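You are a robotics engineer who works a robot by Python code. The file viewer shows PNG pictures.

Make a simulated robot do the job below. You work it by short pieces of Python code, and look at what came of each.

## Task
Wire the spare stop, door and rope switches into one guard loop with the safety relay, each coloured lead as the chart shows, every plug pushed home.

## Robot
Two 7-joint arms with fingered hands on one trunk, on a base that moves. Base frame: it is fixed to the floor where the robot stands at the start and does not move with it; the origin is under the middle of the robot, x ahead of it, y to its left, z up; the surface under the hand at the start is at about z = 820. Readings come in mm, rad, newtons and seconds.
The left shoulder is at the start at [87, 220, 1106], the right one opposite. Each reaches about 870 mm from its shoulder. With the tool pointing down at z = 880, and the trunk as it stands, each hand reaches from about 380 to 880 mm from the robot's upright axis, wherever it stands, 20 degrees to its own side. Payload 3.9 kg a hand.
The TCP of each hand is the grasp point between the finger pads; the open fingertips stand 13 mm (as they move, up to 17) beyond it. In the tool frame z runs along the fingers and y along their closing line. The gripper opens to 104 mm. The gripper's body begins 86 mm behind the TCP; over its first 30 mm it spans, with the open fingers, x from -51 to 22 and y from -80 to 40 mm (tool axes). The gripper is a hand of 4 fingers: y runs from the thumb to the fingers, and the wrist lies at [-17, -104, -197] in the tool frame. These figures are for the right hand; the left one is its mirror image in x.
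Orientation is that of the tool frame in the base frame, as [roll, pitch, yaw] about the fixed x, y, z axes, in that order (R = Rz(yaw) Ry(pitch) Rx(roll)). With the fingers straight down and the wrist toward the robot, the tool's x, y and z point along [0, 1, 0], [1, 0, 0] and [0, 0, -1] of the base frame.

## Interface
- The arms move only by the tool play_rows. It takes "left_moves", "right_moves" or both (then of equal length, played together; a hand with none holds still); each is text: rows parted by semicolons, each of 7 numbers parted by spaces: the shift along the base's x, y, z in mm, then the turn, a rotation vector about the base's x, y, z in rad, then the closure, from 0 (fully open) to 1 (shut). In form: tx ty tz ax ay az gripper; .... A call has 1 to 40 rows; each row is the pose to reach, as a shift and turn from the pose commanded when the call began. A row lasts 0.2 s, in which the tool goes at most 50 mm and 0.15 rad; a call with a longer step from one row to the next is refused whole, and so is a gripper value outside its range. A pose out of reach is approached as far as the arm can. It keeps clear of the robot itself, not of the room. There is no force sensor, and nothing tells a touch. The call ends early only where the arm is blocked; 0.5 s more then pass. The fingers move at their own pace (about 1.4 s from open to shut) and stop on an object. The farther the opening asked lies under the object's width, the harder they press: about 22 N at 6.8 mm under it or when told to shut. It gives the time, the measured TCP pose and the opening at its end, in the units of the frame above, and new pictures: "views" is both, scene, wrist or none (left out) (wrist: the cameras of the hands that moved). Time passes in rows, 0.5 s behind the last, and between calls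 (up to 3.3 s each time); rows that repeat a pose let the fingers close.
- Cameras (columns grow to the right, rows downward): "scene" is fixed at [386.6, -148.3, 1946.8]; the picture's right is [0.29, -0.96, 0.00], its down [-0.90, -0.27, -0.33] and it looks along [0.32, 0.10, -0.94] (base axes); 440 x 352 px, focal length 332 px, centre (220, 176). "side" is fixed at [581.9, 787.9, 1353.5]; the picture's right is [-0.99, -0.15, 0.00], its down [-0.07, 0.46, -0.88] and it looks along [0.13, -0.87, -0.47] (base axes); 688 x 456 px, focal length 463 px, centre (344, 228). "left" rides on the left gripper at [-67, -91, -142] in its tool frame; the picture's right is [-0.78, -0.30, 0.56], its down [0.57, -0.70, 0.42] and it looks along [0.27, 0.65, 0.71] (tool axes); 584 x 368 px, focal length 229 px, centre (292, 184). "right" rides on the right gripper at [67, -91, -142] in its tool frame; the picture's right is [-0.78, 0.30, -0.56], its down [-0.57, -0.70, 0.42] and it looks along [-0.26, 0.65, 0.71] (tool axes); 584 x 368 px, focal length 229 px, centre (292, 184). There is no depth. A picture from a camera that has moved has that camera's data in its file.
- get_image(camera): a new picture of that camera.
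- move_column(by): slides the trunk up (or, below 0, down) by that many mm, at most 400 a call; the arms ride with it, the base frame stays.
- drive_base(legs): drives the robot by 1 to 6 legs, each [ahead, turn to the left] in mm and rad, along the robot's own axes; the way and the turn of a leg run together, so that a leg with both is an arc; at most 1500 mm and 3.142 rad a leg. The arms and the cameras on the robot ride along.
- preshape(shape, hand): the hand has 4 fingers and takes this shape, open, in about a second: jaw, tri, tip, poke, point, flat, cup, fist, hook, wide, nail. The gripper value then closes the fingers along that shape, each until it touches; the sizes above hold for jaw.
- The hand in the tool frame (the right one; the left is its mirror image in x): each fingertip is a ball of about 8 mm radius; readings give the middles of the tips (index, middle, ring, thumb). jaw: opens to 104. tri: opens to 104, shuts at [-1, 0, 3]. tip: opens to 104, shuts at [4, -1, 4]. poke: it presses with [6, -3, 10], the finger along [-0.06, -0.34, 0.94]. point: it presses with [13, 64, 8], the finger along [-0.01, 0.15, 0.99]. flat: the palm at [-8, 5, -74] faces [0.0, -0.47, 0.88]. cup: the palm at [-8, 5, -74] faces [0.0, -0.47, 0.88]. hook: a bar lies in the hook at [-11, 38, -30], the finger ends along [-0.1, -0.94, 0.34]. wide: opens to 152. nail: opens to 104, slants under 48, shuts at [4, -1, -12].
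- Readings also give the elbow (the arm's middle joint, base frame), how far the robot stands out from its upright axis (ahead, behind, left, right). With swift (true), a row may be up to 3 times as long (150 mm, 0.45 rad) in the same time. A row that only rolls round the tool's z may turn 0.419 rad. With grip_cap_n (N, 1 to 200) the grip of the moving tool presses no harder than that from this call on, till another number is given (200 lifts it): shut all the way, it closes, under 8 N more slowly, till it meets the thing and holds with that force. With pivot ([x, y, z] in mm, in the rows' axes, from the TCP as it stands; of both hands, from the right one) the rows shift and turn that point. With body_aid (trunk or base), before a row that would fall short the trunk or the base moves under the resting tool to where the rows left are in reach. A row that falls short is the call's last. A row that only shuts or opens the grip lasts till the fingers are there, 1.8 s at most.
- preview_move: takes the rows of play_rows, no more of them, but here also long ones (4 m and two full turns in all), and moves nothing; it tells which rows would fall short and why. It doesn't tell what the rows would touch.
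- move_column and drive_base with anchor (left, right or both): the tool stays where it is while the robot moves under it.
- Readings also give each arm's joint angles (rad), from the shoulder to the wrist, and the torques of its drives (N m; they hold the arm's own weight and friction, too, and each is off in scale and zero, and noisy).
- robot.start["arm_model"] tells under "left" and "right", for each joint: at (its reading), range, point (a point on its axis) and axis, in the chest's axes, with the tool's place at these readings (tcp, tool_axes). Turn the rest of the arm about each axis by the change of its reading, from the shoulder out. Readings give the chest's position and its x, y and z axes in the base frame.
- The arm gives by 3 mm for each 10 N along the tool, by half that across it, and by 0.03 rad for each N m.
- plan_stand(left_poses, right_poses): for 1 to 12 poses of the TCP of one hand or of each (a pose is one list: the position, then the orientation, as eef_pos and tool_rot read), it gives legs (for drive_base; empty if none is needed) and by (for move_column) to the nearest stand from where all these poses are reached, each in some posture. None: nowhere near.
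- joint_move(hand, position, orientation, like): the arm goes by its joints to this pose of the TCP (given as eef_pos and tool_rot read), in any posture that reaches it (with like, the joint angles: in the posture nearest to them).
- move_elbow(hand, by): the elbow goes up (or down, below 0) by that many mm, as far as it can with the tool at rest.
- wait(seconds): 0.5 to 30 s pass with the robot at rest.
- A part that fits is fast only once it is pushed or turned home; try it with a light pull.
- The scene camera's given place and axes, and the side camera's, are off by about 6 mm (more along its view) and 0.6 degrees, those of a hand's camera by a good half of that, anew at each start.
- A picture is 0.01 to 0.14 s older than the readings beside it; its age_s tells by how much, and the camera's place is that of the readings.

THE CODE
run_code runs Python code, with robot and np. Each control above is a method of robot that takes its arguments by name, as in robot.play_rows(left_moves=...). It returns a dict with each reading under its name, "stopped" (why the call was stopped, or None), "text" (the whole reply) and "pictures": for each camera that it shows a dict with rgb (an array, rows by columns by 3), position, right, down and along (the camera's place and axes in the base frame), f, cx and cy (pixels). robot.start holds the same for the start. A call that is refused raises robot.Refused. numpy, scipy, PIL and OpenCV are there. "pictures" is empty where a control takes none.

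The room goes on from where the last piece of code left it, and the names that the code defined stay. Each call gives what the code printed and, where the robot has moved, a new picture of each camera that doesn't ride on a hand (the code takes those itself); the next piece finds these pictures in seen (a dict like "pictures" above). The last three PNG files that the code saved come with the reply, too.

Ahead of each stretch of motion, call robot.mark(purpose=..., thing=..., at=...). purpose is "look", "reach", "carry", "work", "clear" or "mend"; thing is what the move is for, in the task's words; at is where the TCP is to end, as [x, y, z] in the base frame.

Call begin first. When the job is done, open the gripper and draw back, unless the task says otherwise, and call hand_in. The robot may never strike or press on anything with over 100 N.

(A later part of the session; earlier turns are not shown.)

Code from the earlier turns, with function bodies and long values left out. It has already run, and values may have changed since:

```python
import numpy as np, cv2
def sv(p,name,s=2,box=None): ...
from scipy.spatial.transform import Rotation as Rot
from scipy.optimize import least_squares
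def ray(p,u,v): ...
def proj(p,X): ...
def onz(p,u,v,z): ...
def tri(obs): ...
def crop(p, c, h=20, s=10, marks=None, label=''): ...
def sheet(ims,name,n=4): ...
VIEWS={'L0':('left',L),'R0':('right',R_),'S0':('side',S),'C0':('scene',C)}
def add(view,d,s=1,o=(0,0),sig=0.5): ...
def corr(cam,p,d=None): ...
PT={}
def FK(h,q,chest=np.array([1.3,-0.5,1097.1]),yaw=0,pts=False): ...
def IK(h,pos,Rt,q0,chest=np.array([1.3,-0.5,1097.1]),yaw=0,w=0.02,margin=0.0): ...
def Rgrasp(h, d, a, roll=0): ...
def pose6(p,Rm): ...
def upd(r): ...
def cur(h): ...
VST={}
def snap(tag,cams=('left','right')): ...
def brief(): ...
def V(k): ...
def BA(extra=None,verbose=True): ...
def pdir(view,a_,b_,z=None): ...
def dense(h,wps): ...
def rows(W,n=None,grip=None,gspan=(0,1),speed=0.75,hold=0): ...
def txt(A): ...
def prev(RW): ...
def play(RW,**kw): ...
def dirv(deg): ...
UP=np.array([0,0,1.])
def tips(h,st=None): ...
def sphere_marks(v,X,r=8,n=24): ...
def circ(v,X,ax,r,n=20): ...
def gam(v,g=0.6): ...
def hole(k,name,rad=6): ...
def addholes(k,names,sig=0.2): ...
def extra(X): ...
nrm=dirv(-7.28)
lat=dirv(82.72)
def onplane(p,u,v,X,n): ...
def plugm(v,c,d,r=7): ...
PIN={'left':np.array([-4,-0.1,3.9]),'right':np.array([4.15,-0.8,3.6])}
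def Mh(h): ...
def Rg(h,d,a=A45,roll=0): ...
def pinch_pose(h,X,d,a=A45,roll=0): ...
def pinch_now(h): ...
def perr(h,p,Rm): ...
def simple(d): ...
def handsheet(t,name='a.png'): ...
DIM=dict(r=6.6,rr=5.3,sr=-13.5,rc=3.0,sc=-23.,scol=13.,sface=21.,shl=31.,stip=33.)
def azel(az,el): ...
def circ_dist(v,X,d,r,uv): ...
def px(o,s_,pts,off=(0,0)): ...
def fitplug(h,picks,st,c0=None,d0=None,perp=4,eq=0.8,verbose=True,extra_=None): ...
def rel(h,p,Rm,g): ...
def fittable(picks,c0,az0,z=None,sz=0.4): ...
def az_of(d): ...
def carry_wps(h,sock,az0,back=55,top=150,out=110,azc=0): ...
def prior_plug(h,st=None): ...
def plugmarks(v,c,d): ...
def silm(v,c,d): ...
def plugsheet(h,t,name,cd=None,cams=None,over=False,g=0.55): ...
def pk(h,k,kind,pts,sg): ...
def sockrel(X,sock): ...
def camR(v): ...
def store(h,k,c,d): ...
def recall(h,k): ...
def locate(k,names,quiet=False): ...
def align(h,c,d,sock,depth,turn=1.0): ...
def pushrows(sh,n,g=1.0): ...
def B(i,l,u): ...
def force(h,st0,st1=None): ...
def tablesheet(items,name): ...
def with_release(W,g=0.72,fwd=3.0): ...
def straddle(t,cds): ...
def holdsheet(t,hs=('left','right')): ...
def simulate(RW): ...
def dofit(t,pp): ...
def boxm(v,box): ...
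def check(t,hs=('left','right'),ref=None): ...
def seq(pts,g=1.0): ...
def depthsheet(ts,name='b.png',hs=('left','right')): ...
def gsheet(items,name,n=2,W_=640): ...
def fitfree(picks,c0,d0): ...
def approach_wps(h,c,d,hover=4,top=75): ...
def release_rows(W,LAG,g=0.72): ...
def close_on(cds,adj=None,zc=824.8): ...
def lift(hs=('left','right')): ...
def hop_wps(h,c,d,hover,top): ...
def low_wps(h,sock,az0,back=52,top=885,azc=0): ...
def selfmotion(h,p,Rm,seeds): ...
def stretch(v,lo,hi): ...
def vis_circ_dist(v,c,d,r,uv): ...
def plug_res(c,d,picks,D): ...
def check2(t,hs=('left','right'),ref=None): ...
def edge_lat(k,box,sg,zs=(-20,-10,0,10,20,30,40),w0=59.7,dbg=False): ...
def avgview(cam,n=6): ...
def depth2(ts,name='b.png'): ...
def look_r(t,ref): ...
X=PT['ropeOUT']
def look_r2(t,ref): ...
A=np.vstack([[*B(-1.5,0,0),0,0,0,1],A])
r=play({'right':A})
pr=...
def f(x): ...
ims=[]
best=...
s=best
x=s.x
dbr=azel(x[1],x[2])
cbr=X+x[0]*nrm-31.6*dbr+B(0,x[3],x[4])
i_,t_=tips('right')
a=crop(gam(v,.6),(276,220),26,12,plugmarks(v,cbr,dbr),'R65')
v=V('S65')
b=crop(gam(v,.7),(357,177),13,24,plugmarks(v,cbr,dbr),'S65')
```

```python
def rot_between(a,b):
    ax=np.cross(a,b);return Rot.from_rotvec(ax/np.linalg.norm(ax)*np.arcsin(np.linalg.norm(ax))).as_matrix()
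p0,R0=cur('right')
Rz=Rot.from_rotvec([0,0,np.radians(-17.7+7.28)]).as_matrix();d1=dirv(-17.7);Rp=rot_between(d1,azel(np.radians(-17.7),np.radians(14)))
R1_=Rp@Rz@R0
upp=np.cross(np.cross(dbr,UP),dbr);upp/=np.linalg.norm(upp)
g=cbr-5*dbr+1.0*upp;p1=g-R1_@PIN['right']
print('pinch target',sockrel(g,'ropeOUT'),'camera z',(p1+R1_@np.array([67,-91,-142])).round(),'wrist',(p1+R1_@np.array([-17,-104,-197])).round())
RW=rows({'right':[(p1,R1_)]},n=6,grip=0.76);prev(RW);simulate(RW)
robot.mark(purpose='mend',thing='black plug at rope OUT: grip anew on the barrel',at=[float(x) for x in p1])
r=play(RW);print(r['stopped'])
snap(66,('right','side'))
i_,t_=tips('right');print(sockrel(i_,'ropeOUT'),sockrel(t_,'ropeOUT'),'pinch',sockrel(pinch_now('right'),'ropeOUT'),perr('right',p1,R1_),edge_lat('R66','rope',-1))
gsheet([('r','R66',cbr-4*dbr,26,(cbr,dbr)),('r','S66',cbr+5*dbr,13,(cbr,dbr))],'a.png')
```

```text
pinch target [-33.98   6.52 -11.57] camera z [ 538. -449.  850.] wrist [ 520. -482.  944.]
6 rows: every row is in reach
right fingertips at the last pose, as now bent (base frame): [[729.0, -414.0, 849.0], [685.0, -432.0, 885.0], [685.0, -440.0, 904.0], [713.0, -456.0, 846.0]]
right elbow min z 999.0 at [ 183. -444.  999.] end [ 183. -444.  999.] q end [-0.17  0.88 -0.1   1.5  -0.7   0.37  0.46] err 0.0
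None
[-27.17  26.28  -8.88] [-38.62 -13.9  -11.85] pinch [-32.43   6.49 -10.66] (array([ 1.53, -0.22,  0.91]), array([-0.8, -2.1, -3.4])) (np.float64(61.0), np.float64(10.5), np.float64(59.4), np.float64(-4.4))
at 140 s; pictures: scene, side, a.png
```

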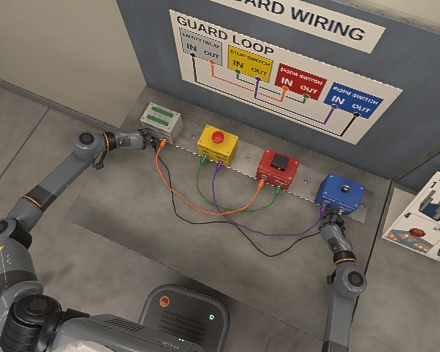

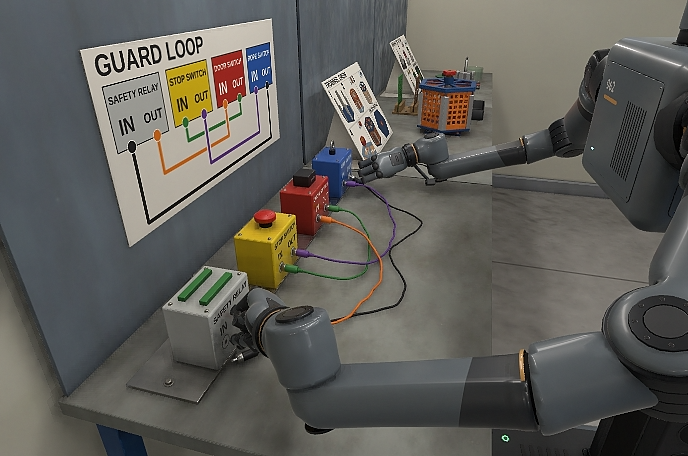

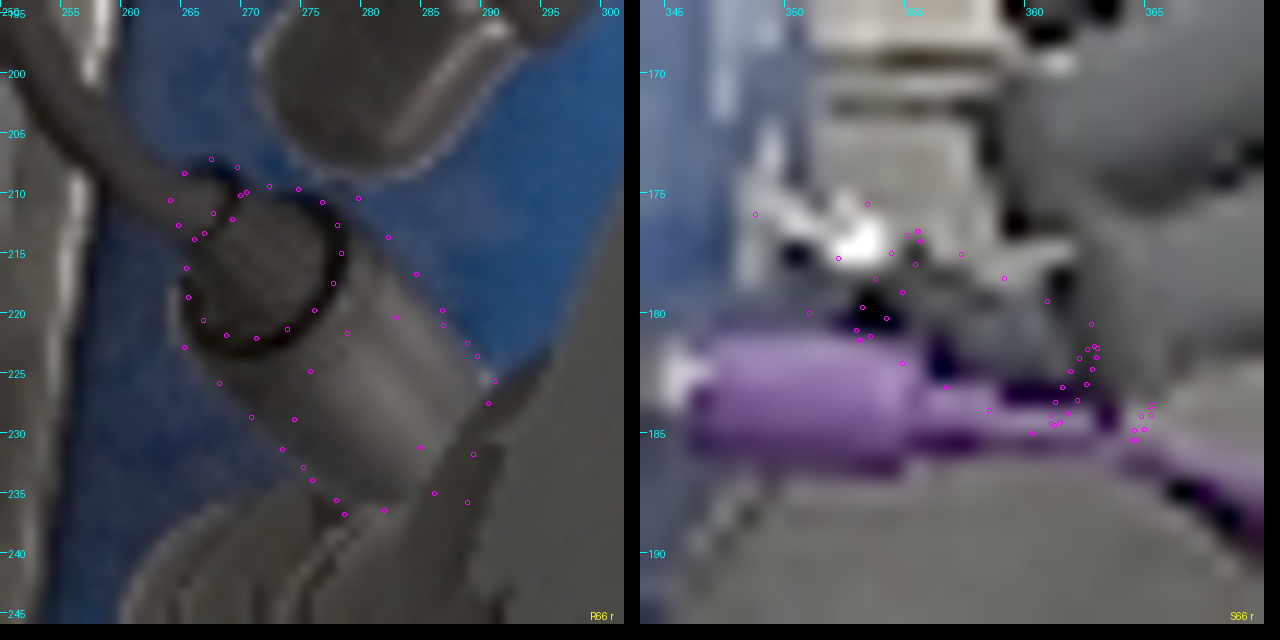

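```python
robot.mark(purpose='mend',thing='black plug at rope OUT: pinch the barrel',at=[float(x) for x in cur('right')[0]])
r=play({'right':np.array([[0,0,0,0,0,0,1.]])},grip_cap_n=6);print(r['stopped'])
snap(67,('right','side'))
i_,t_=tips('right');print(sockrel(i_,'ropeOUT'),sockrel(t_,'ropeOUT'),np.linalg.norm(i_-t_),'pinch',sockrel(pinch_now('right'),'ropeOUT'),force('right',VST['R66']),edge_lat('R67','rope',-1))
gsheet([('r','R67',cbr-8*dbr,16,None),('r','S67',cbr+5*dbr,13,None)],'a.png')
```

```text
None
[-29.77  17.55 -11.41] [-35.61  -8.08 -11.07] 26.291443475016752 pinch [-32.43   6.48 -10.76] [-0.3 -0.4  0.3] (np.float64(60.9), np.float64(14.8), np.float64(59.3), np.float64(-9.3))
at 142 s; pictures: scene, side, a.png
```

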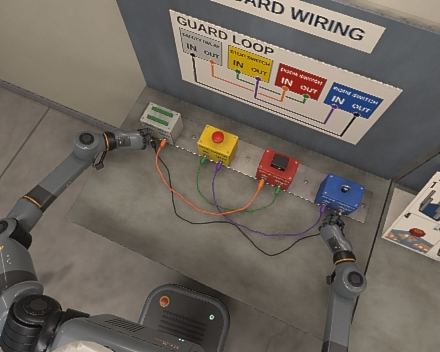

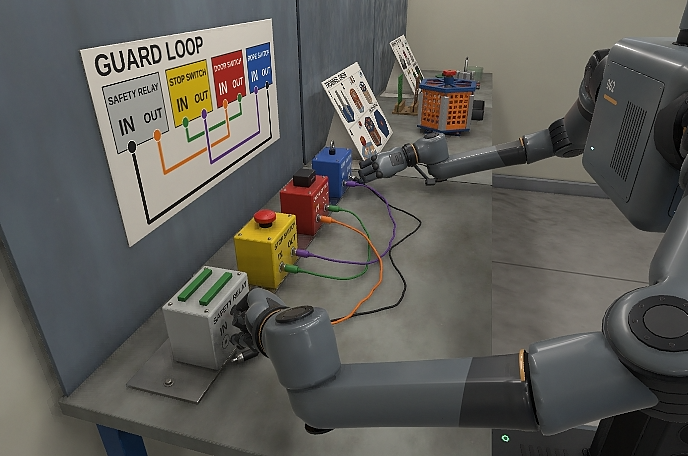

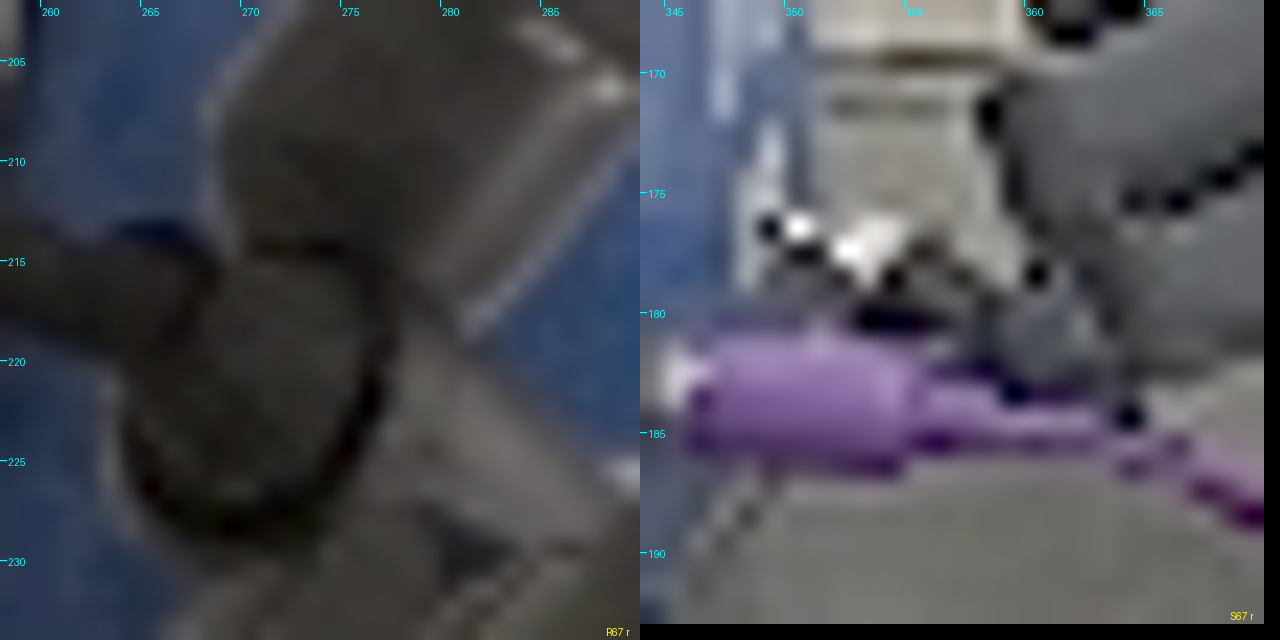

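```python
pr=[pk('r','R67','ring',[(300,247),(360,262),(383,330),(365,420),(305,500),(230,525),(165,505),(132,440)],0.5),pk('r','R67','sil',[(475,345),(535,410),(595,465)],0.5),
    pk('r','R67','cone',[(170,232),(210,265),(175,325)],0.6),
    pk('r','S67','sil',[(880,337),(930,342),(895,215)],0.7)]
def f(x):
    d=azel(x[1],x[2]);c=X+x[0]*nrm-31.6*d+B(0,x[3],x[4]);return np.array(plug_res(c,d,pr,DIM)+[x[3]/1.,x[4]/1.,(x[0]-0.5)/1.2])
best=None
for dep in(0,2):
    for az in(-18,-10):
        for el in(15,22):
            s=least_squares(f,[dep,np.radians(az),np.radians(el),0,0],loss='soft_l1')
            if best is None or s.cost<best.cost: best=s
s=best;x=s.x;dbr=azel(x[1],x[2]);cbr=X+x[0]*nrm-31.6*dbr+B(0,x[3],x[4]);print(x[0],np.degrees(x[1:3]),x[3:],s.fun.round(1),'rear',sockrel(cbr-13*dbr,'ropeOUT'),'s=-4',sockrel(cbr-4*dbr,'ropeOUT'))
m=(i_+t_)/2;print('pinch s',(m-cbr)@dbr,'off',(m-cbr)-dbr*((m-cbr)@dbr))
gsheet([('r','R67',cbr-8*dbr,16,(cbr,dbr)),('r','S67',cbr+5*dbr,13,(cbr,dbr))],'a.png')
```

```text
0.3496305796073866 [-14.5   20.35] [-1.63 -0.33] [ 0.8  2.2  0.6 -0.4  0.4  0.7  0.6 -0.6 -0.5 -0.7 -0.2 -0.3 -0.2 -1.4 -0.2 -1.3 -0.3 -1.6 -0.3 -0.1] rear [-41.14   3.62 -15.84] s=-4 [-32.76   2.56 -12.71]
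pinch s -3.6765617122958765 off [0.06 2.22 1.35]
at 142 s; pictures: a.png
```

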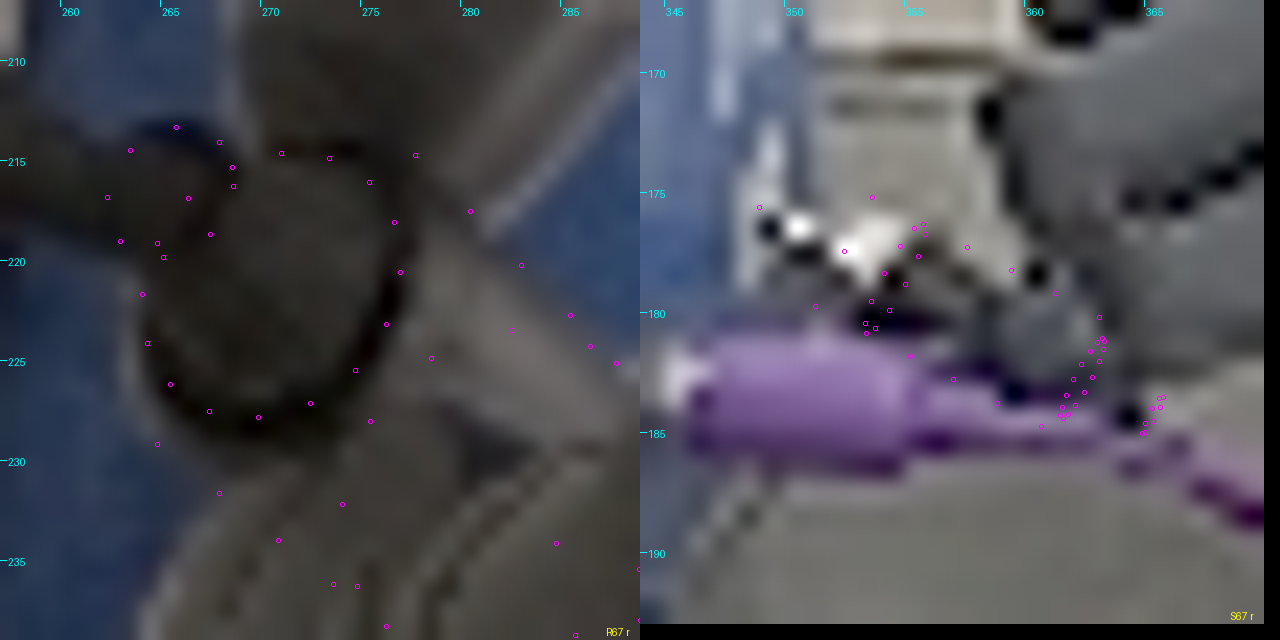

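```python
store('right','R67',cbr,dbr)
p0,R0=cur('right');tip=cbr+31.6*dbr;wps=[]
rv=Rot.from_matrix(rot_between(dbr,nrm)).as_rotvec()
for u in(0.33,0.66,1.0):
    dRm=Rot.from_rotvec(rv*u).as_matrix();wps.append((tip+u*B(1.5,0.5,0)+dRm@(p0-tip),dRm@R0))
RW=rows({'right':wps},n=7)
robot.mark(purpose='mend',thing='black plug at rope OUT: straighten',at=[float(x) for x in wps[-1][0]])
r=play(RW);print(r['stopped'],perr('right',*wps[-1]))
look_r(68,'R65')
gsheet([('r','R68',PT['ropeOUT']-38*nrm,16,None),('r','S68',PT['ropeOUT']-20*nrm,10,None)],'b.png')
```

```text
None (array([-0.04, -0.44, -0.1 ]), array([ 0.1, -1.4, -3.8]))
tip [-0.27  1.05  0.54] rear [-44.87   1.18   0.36] fingers [-32.21  13.69   0.06] [-35.25 -13.14   2.93] 27.2 F [ 4.6  0.5 -1.1] (np.float64(59.2), np.float64(9.9), np.float64(57.4), np.float64(-5.3))
at 143 s; pictures: scene, side, a.png, b.png
```

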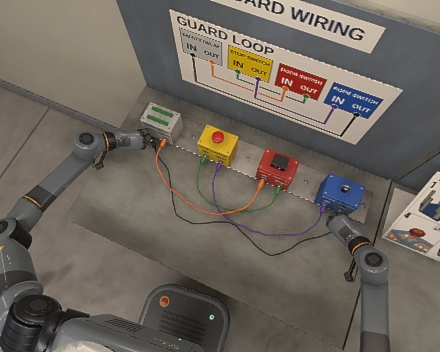

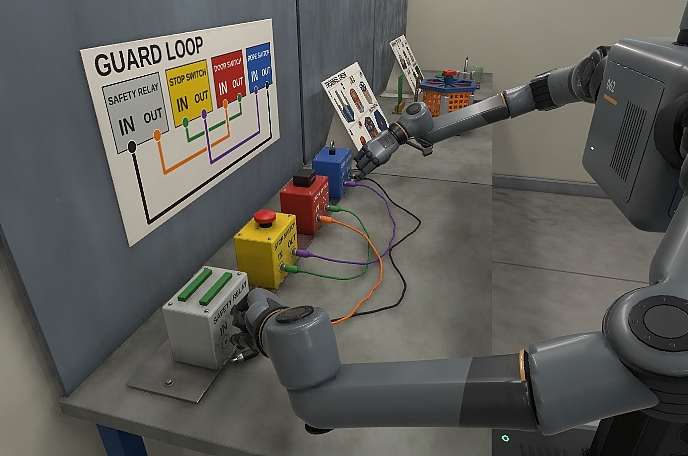

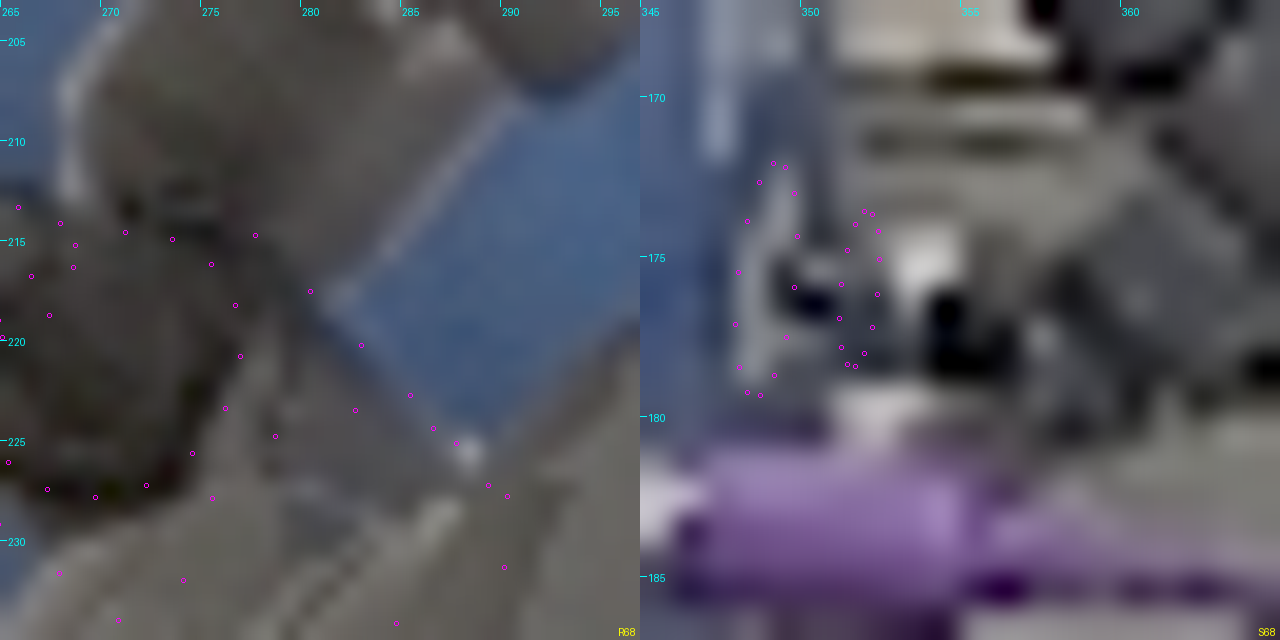

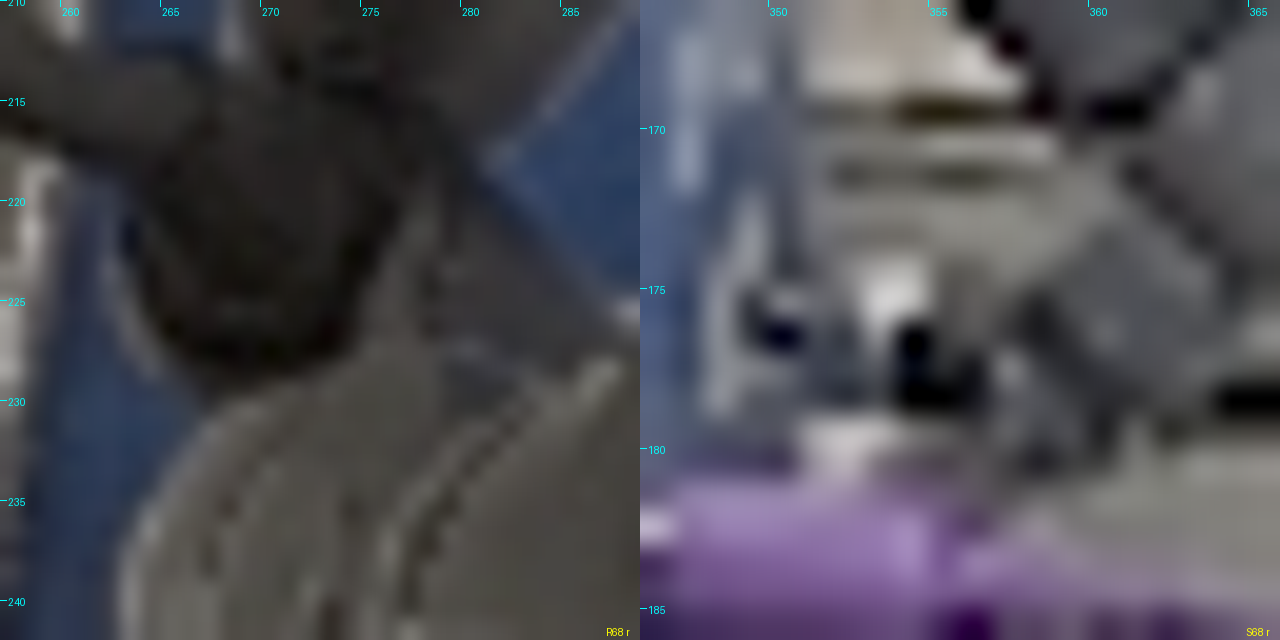

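```python
p0,R0=cur('right');m=pinch_now('right');dRm=Rot.from_rotvec([0,0,np.radians(4)]).as_matrix()
p1=m+dRm@(p0-m)+B(-0.7,-0.3,-0.3);e=np.array(rel('right',p1,dRm@R0,1.0))
robot.mark(purpose='work',thing='black plug at rope OUT: firm the grip',at=[float(x) for x in p1])
r=play({'right':np.array([np.r_[e[:6]*.5,1],e,e])},grip_cap_n=15);print(r['stopped'])
def look_r3(t,ref):
    snap(t,('right','side'));i_,t_=tips('right')
    print('fingers',sockrel(i_,'ropeOUT'),sockrel(t_,'ropeOUT'),np.linalg.norm(i_-t_).round(1),'pinch',sockrel(pinch_now('right'),'ropeOUT'),'F',force('right',VST[ref]),[float(x) for x in edge_lat('R%d'%t,'rope',-1)])
    X=PT['ropeOUT'];ims=[]
    for tt in(t-1,t):
        v=V('R%d'%tt);ims.append(crop(gam(v,.5),(274,220),16,15,[proj(v,X-s_*nrm) for s_ in(20,30,40,50,60)],'R%d'%tt))
    for tt in(t-1,t):
        v=V('S%d'%tt);ims.append(crop(gam(v,.7),(355,177),10,24,circ(v,X-8.6*nrm,nrm,7,14)+circ(v,X,nrm,10.5,14)+[proj(v,X-s_*nrm) for s_ in(20,30,40)],'S%d'%tt))
    sheet(ims,'a.png',2)
look_r3(69,'R68')
```

```text
None
fingers [-33.    12.59   0.6 ] [-33.14 -13.78   3.53] 26.5 pinch [-33.18   2.13   0.96] F [-0.7  1.8  0.5] [61.1, 8.9, 59.3, -6.0]
at 144 s; pictures: scene, side, a.png
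```

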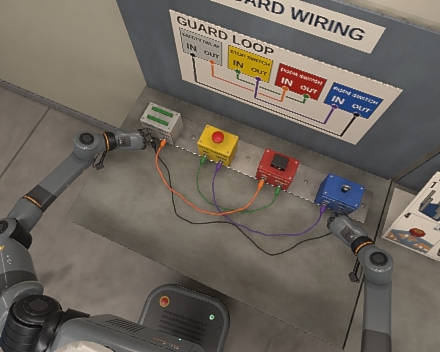

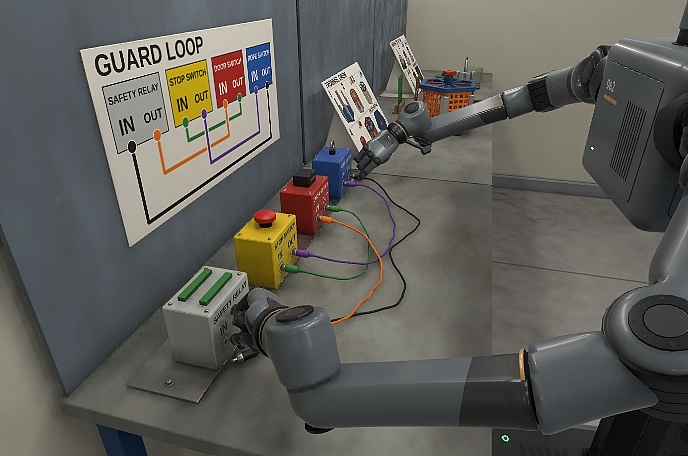

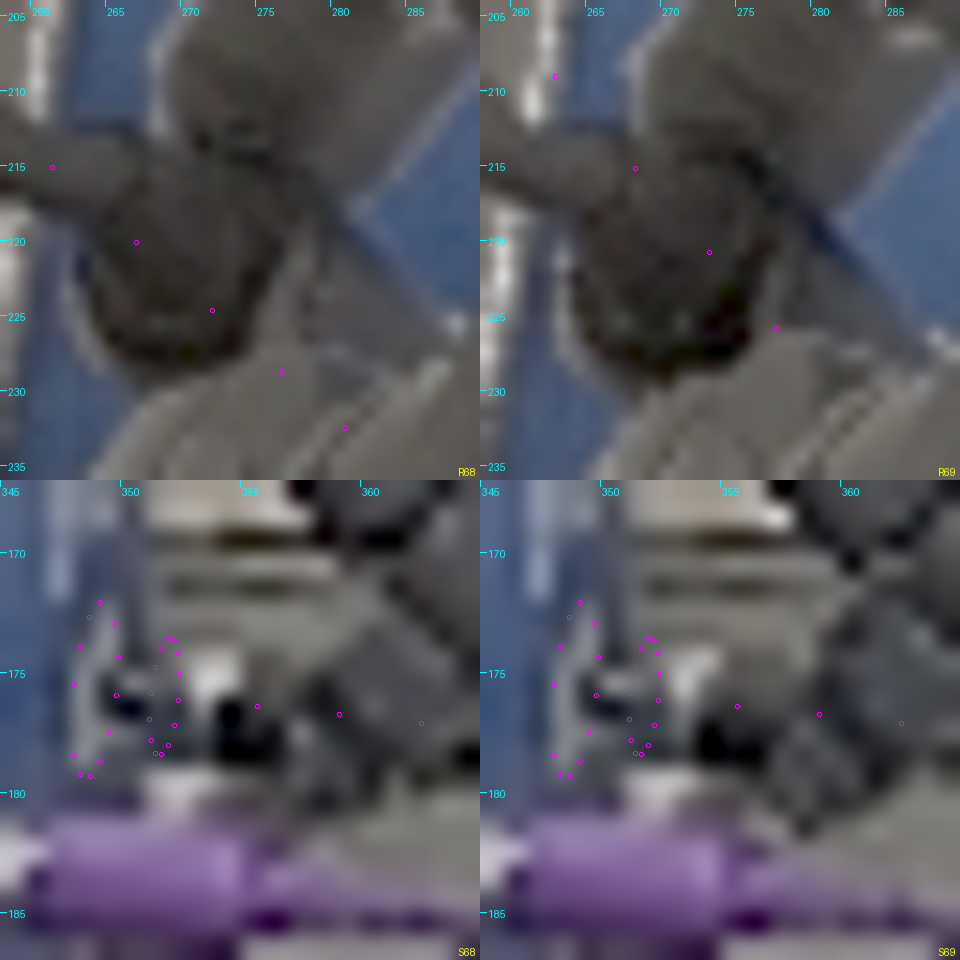

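```python
robot.mark(purpose='work',thing='black plug: push home in rope OUT',at=[float(x) for x in cur('right')[0]+8*nrm])
r=play({'right':seq([(1.5,0,-0.2),(3.5,0,-0.5),(5.5,-0.1,-0.8),(7,-0.2,-1.0),(8,-0.2,-1.1)])});print(r['stopped'])
look_r3(70,'R69')
```

```text
None
fingers [-32.59  11.04  -0.89] [-33.39 -13.29   1.06] 24.4 pinch [-32.73   1.5   -0.53] F [10.2 -0.3 -0.2] [59.8, 9.4, 58.0, -6.4]
at 145 s; pictures: scene, side, a.png
```

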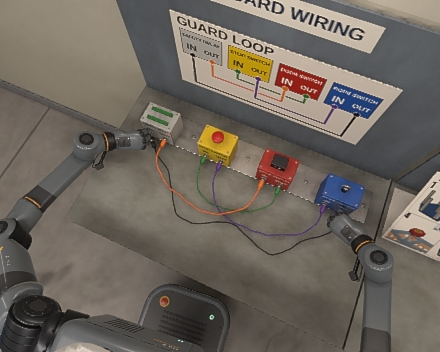

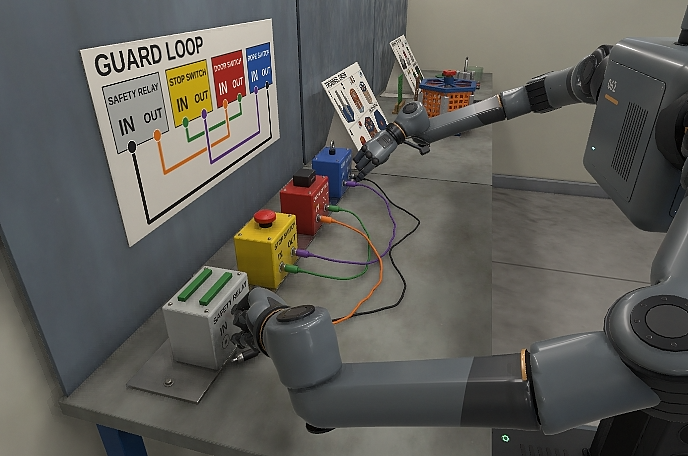

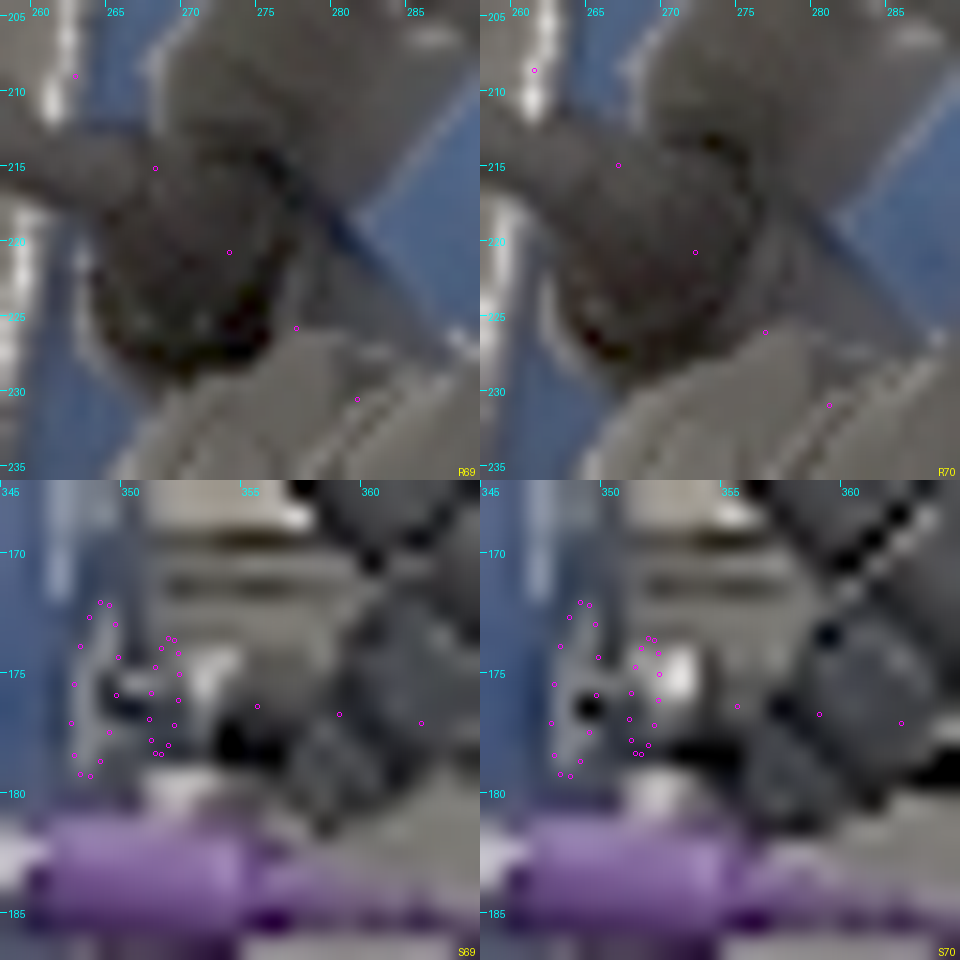

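```python
robot.mark(purpose='work',thing='black plug: push home in rope OUT',at=[float(x) for x in cur('right')[0]+4*nrm])
r=play({'right':seq([(1.2,0,0.7),(2.7,0,1.0),(4.5,0,1.0)])});print(r['stopped'])
look_r3(71,'R69')
```

```text
None
fingers [-29.22  12.68   0.71] [-29.91 -11.65   2.66] 24.4 pinch [-29.32   3.14   1.07] F [19.1  0.  -2.6] [60.9, 8.2, 59.1, -5.7]
at 146 s; pictures: scene, side, a.png
```

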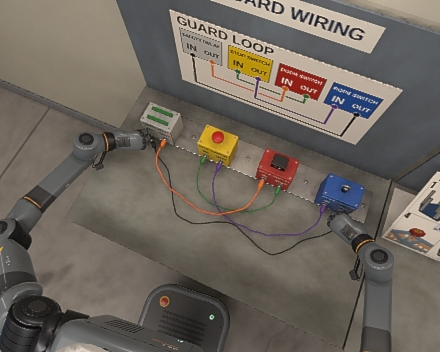

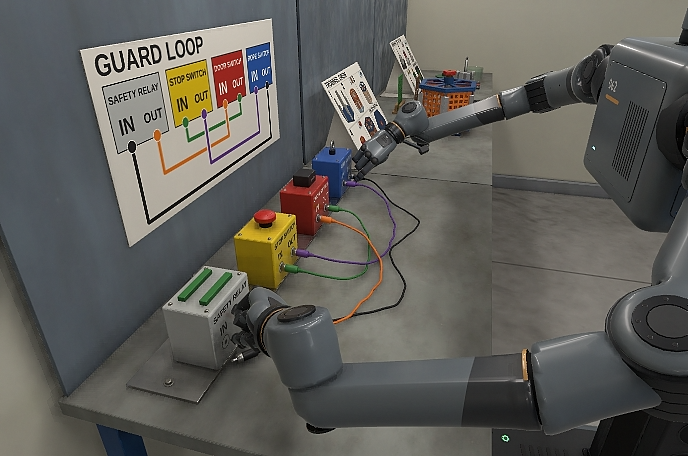

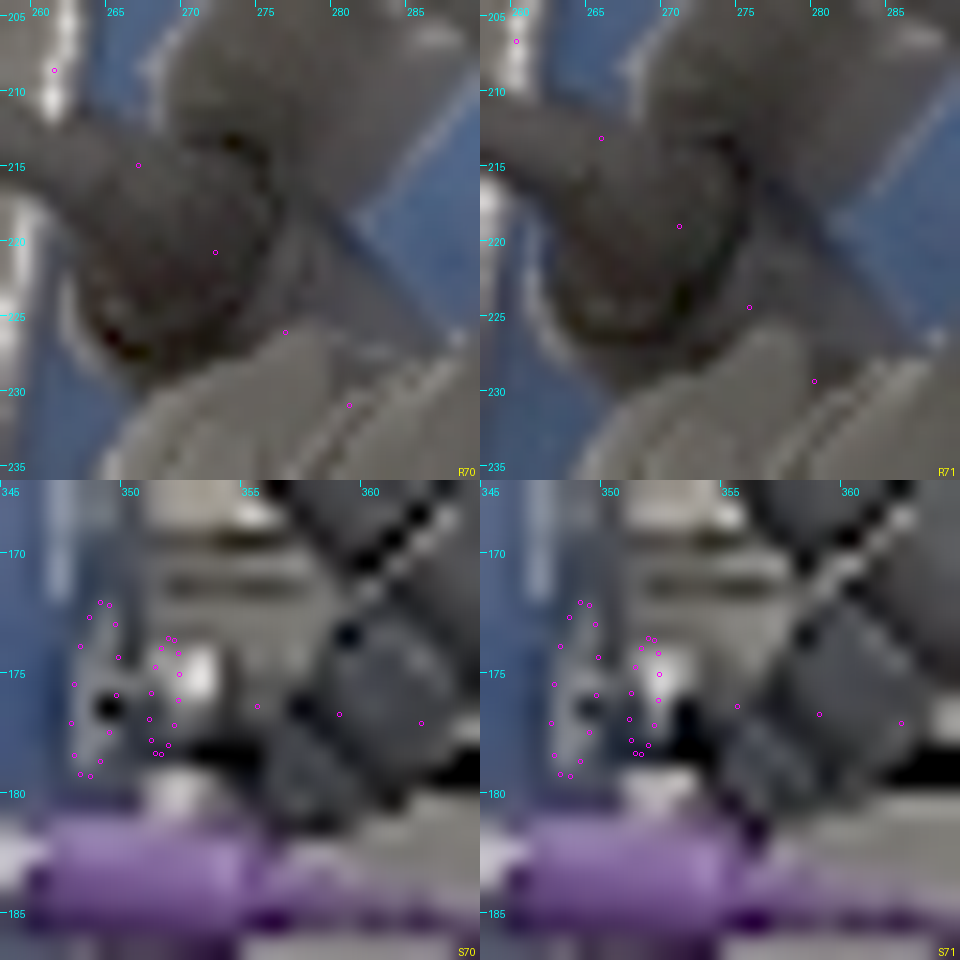

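```python
robot.mark(purpose='work',thing='black plug: push home in rope OUT',at=[float(x) for x in cur('right')[0]+4*nrm])
r=play({'right':seq([(1.2,-0.2,0),(2.4,-0.3,-0.1),(3.5,-0.3,-0.2)])});print(r['stopped'])
look_r3(72,'R69')
```

```text
None
fingers [-24.4   11.14   0.81] [-22.96 -11.38   4.17] 22.8 pinch [-23.55   3.06   1.76] F [15.9 -0.1 -5.8] [60.9, 9.1, 59.1, -6.3]
at 147 s; pictures: scene, side, a.png
```

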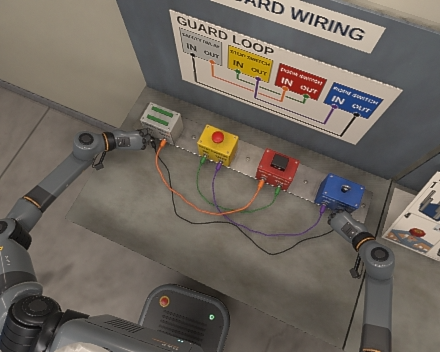

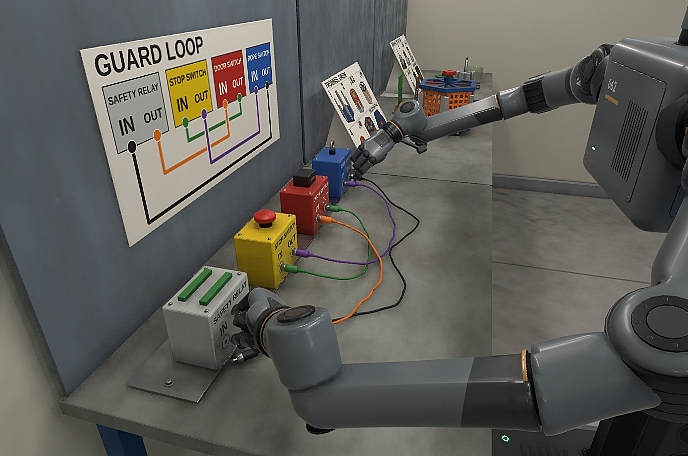

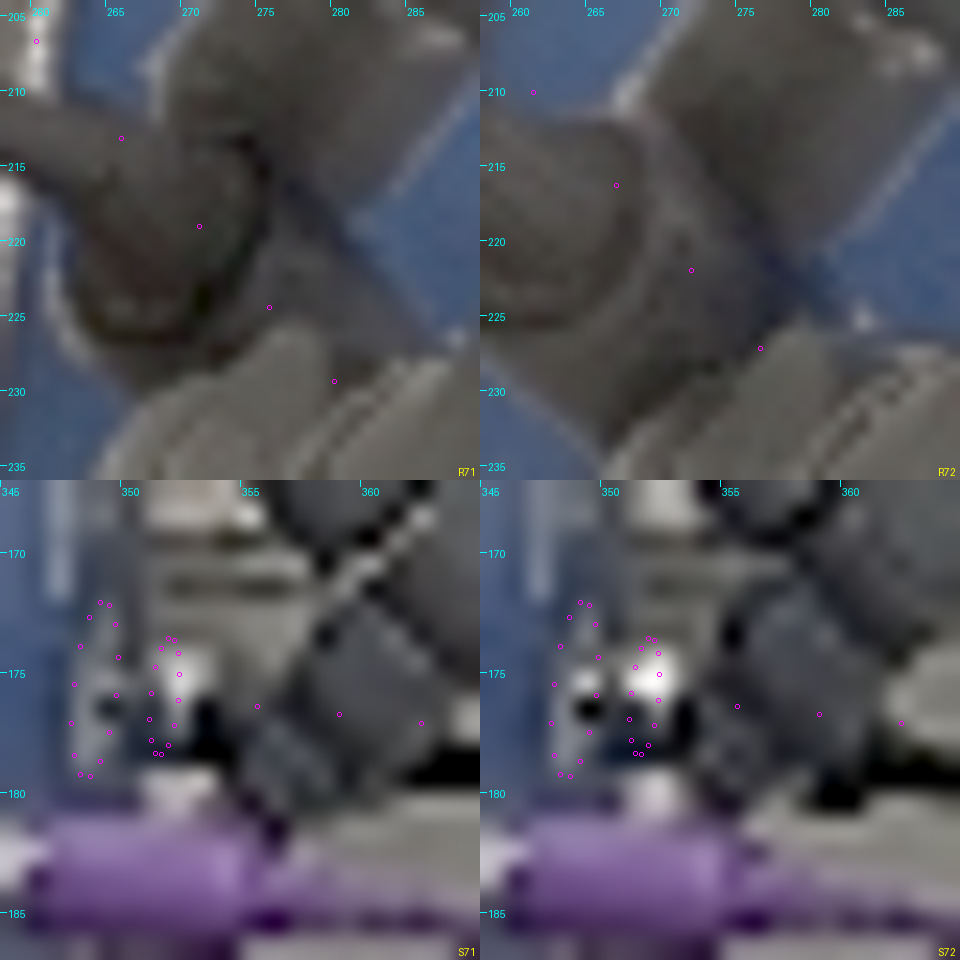

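```python
robot.mark(purpose='mend',thing='black plug at rope OUT: grip anew on the barrel',at=[float(x) for x in cur('right')[0]+B(-9,-1,-5)])
A=np.array([[*B(-3.5,0,0),0,0,0,1],[*B(-7,0,0),0,0,0,1],[*B(-7,0,0),0,0,0,.76],[*B(-11,-0.5,-2),0,0,0,.76],[*B(-15.5,-1,-4),0,0,0,.76]])
r=play({'right':A});print(r['stopped'])
snap(73,('right','side'))
i_,t_=tips('right');print(sockrel(i_,'ropeOUT'),sockrel(t_,'ropeOUT'),'pinch',sockrel(pinch_now('right'),'ropeOUT'),force('right',VST['R69']),edge_lat('R73','rope',-1))
dbr=azel(np.radians(-7),np.radians(6));cbr=PT['ropeOUT']+3*nrm-31.6*dbr
gsheet([('r','R73',cbr-4*dbr,20,None),('r','S73',cbr+5*dbr,10,None)],'a.png')
```

```text
None
[-33.29  23.37  -4.7 ] [-35.33 -19.3   -4.03] pinch [-33.93   2.43  -4.84] [-3.5 -2.6  1.6] (np.float64(61.2), np.float64(7.5), np.float64(59.3), np.float64(-4.9))
at 149 s; pictures: scene, side, a.png
```

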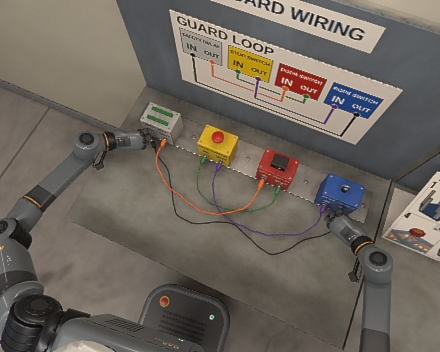

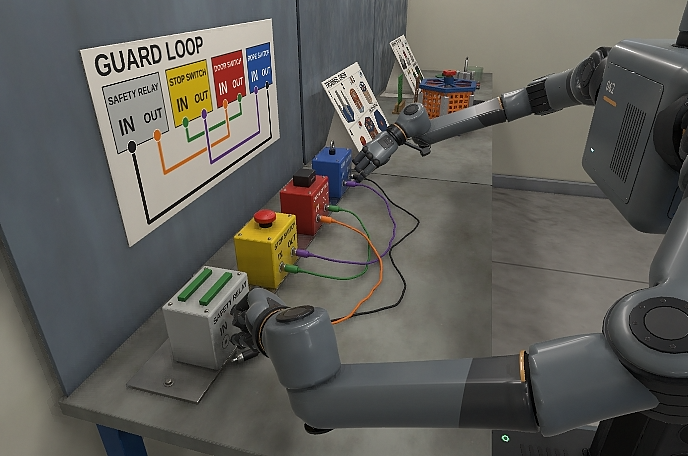

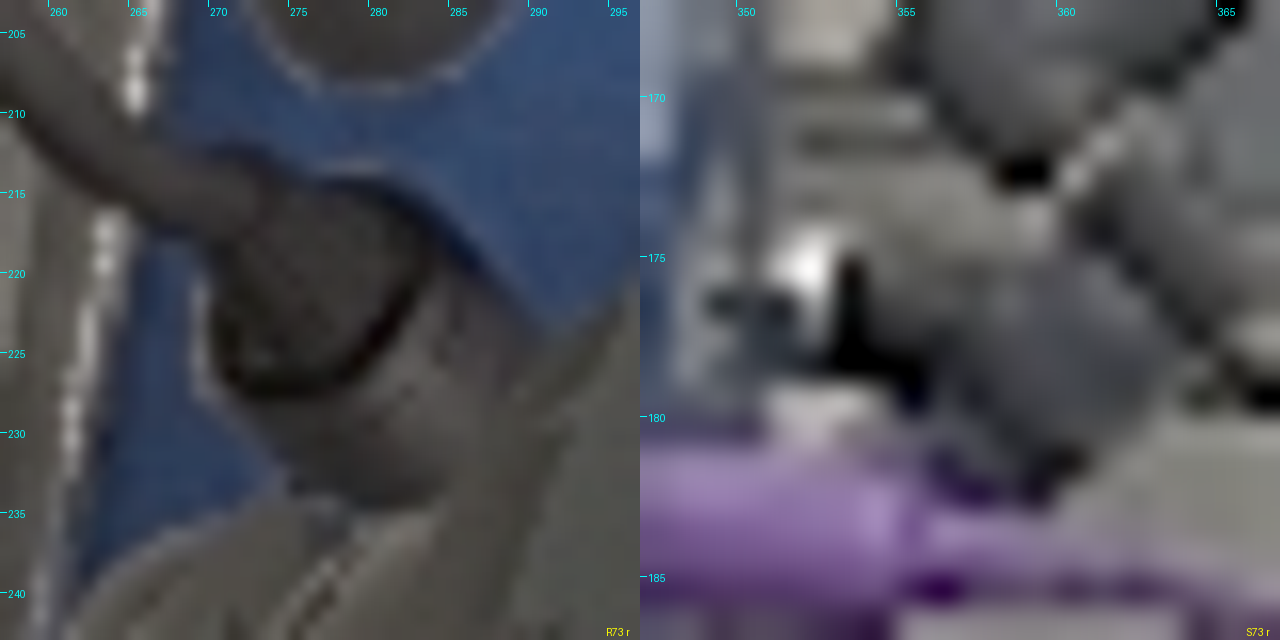

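```python
pr=[pk('r','R73','ring',[(375,187),(418,225),(415,280),(375,345),(320,385),(260,390),(222,350)],0.5),pk('r','R73','sil',[(455,225),(500,278),(535,320),(228,420),(265,465)],0.5),
    pk('r','R73','cone',[(235,152),(268,185),(245,235)],0.7),
    pk('r','S73','sil',[(860,378),(900,385),(880,240)],0.6),pk('r','S73','col',[(833,330),(838,280)],0.5)]
def f(x):
    d=azel(x[1],x[2]);c=X+x[0]*nrm-31.6*d+B(0,x[3],x[4]);return np.array(plug_res(c,d,pr,DIM)+[x[3]/1.,x[4]/.8,(x[0]-5)/2])
s=least_squares(f,[5.,np.radians(-7),np.radians(4),0,0],loss='soft_l1');x=s.x;dbr=azel(x[1],x[2]);cbr=X+x[0]*nrm-31.6*dbr+B(0,x[3],x[4]);print(x[0],np.degrees(x[1:3]),x[3:],s.fun.round(1),'rear',sockrel(cbr-13*dbr,'ropeOUT'),'s=-5',sockrel(cbr-5*dbr,'ropeOUT'))
dh=prior_plug('right')[1];print('hand dir az, el',az_of(dh),np.degrees(np.arcsin(dh[2])))
# where the plug axis lay relative to the tool in earlier holds of the right hand
for nm,cd in (('now',(cbr,dbr)),):
    m=pinch_now('right');print(nm,'s',(m-cd[0])@cd[1],'off',((m-cd[0])-cd[1]*((m-cd[0])@cd[1]))@np.array([nrm,lat,UP]).T)
gsheet([('r','R73',cbr-4*dbr,20,(cbr,dbr)),('r','S73',cbr+5*dbr,10,(cbr,dbr))],'a.png')
```

```text
5.03761179131698 [-6.53  1.86] [-0.64 -0.2 ] [ 0.9  1.8  0.6 -0.4  0.2  0.8 -0.4 -0.4 -0.3 -0.4 -0.2  0.7 -0.1 -0.9 -0.6 -0.3 -0.2 -1.  -0.1 -0.  -0.6 -0.2  0. ] rear [-39.54  -1.22  -1.65] s=-5 [-31.54  -1.11  -1.39]
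hand dir az, el -10.170690516515583 -6.475627501051688
now s -7.457294963873991 off [ 0.06  3.58 -3.37]
at 149 s; pictures: a.png
```

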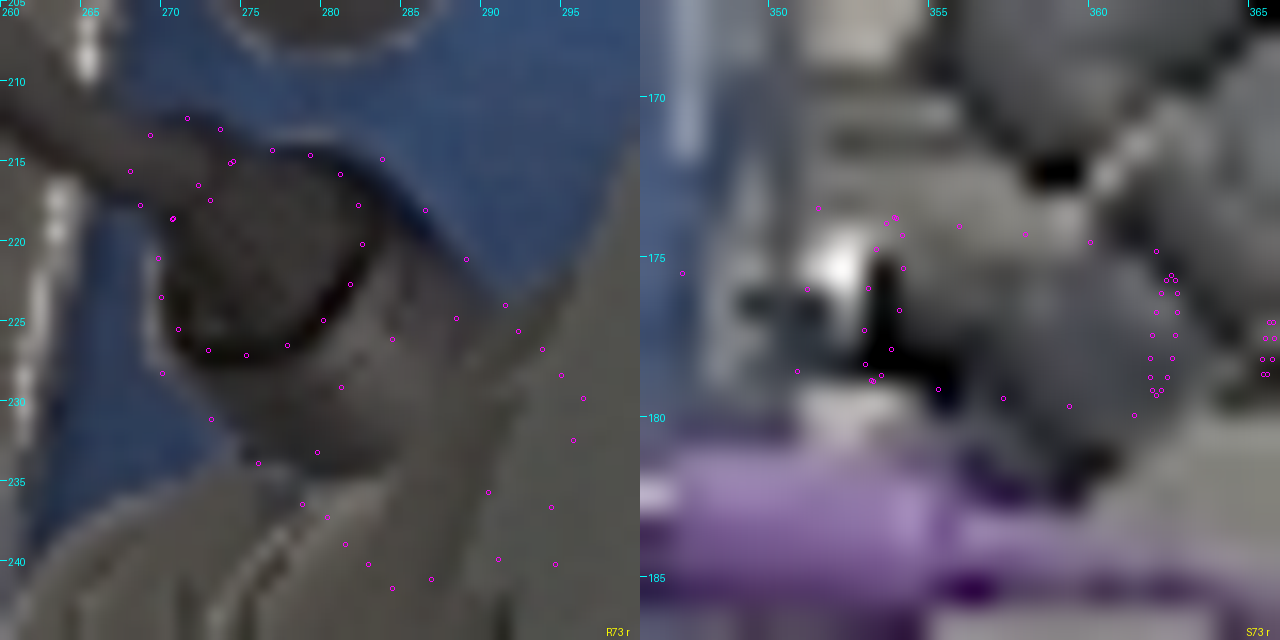

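```python
p0,R0=cur('right');m=pinch_now('right');dRm=rot_between(dirv(-10),azel(np.radians(-10),np.radians(7)))
p1=m+dRm@(p0-m)+B(2,-0.9,3.6);e=np.array(rel('right',p1,dRm@R0,0.78))
robot.mark(purpose='mend',thing='black plug at rope OUT: pinch the barrel',at=[float(x) for x in p1])
r=play({'right':np.array([np.r_[e[:6]*.4,.76],np.r_[e[:6]*.8,.77],e,e,np.r_[e[:6],1]])},grip_cap_n=7);print(r['stopped'],perr('right',p1,dRm@R0))
look_r3(74,'R73')
```

```text
None (array([ 0.19, -2.57,  1.71]), array([ 1.1, -0.5,  1.4]))
fingers [-30.82  11.51  -1.44] [-30.34 -14.86   1.84] 26.6 pinch [-31.41  -0.99   0.47] F [ 0.9  0.9 -1.6] [60.3, 7.2, 58.5, -5.7]
at 152 s; pictures: scene, side, a.png
```

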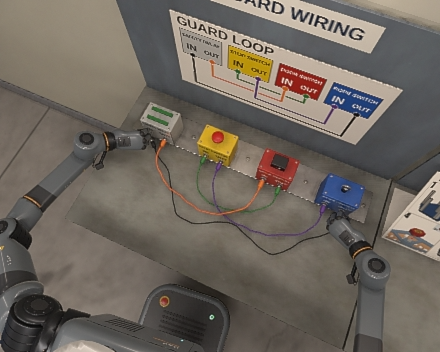

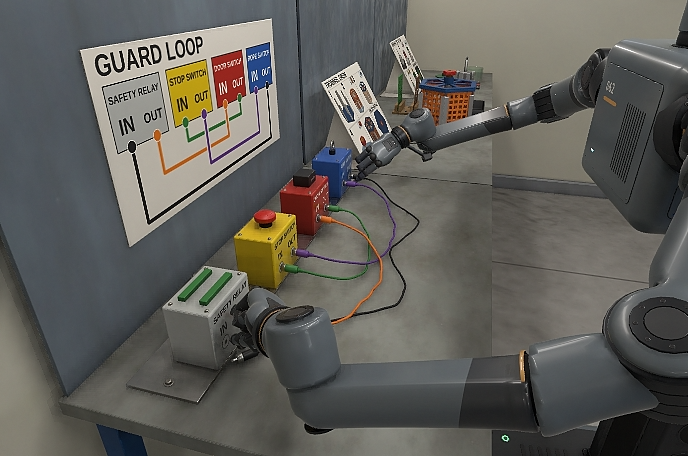

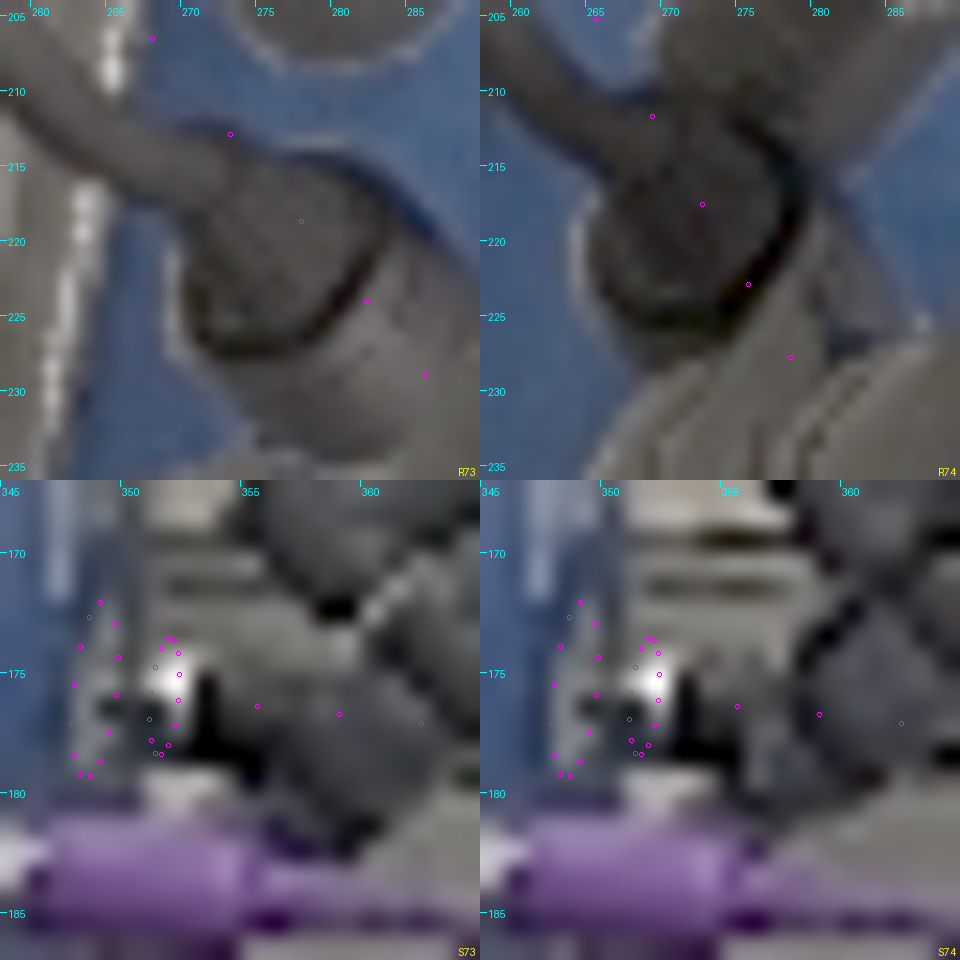

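```python
robot.mark(purpose='work',thing='black plug at rope OUT: firm the grip',at=[float(x) for x in cur('right')[0]])
r=play({'right':seq([(0,0.5,0),(0,1.0,0),(0,1.0,0)])},grip_cap_n=200);print(r['stopped'])
look_r3(75,'R74')
```

```text
None
fingers [-31.59  11.49  -1.07] [-30.57 -13.04   4.6 ] 25.2 pinch [-31.35  -0.67   0.27] F [ 1.5  2.  -0.6] [61.0, 7.9, 59.2, -6.2]
at 153 s; pictures: scene, side, a.png
```

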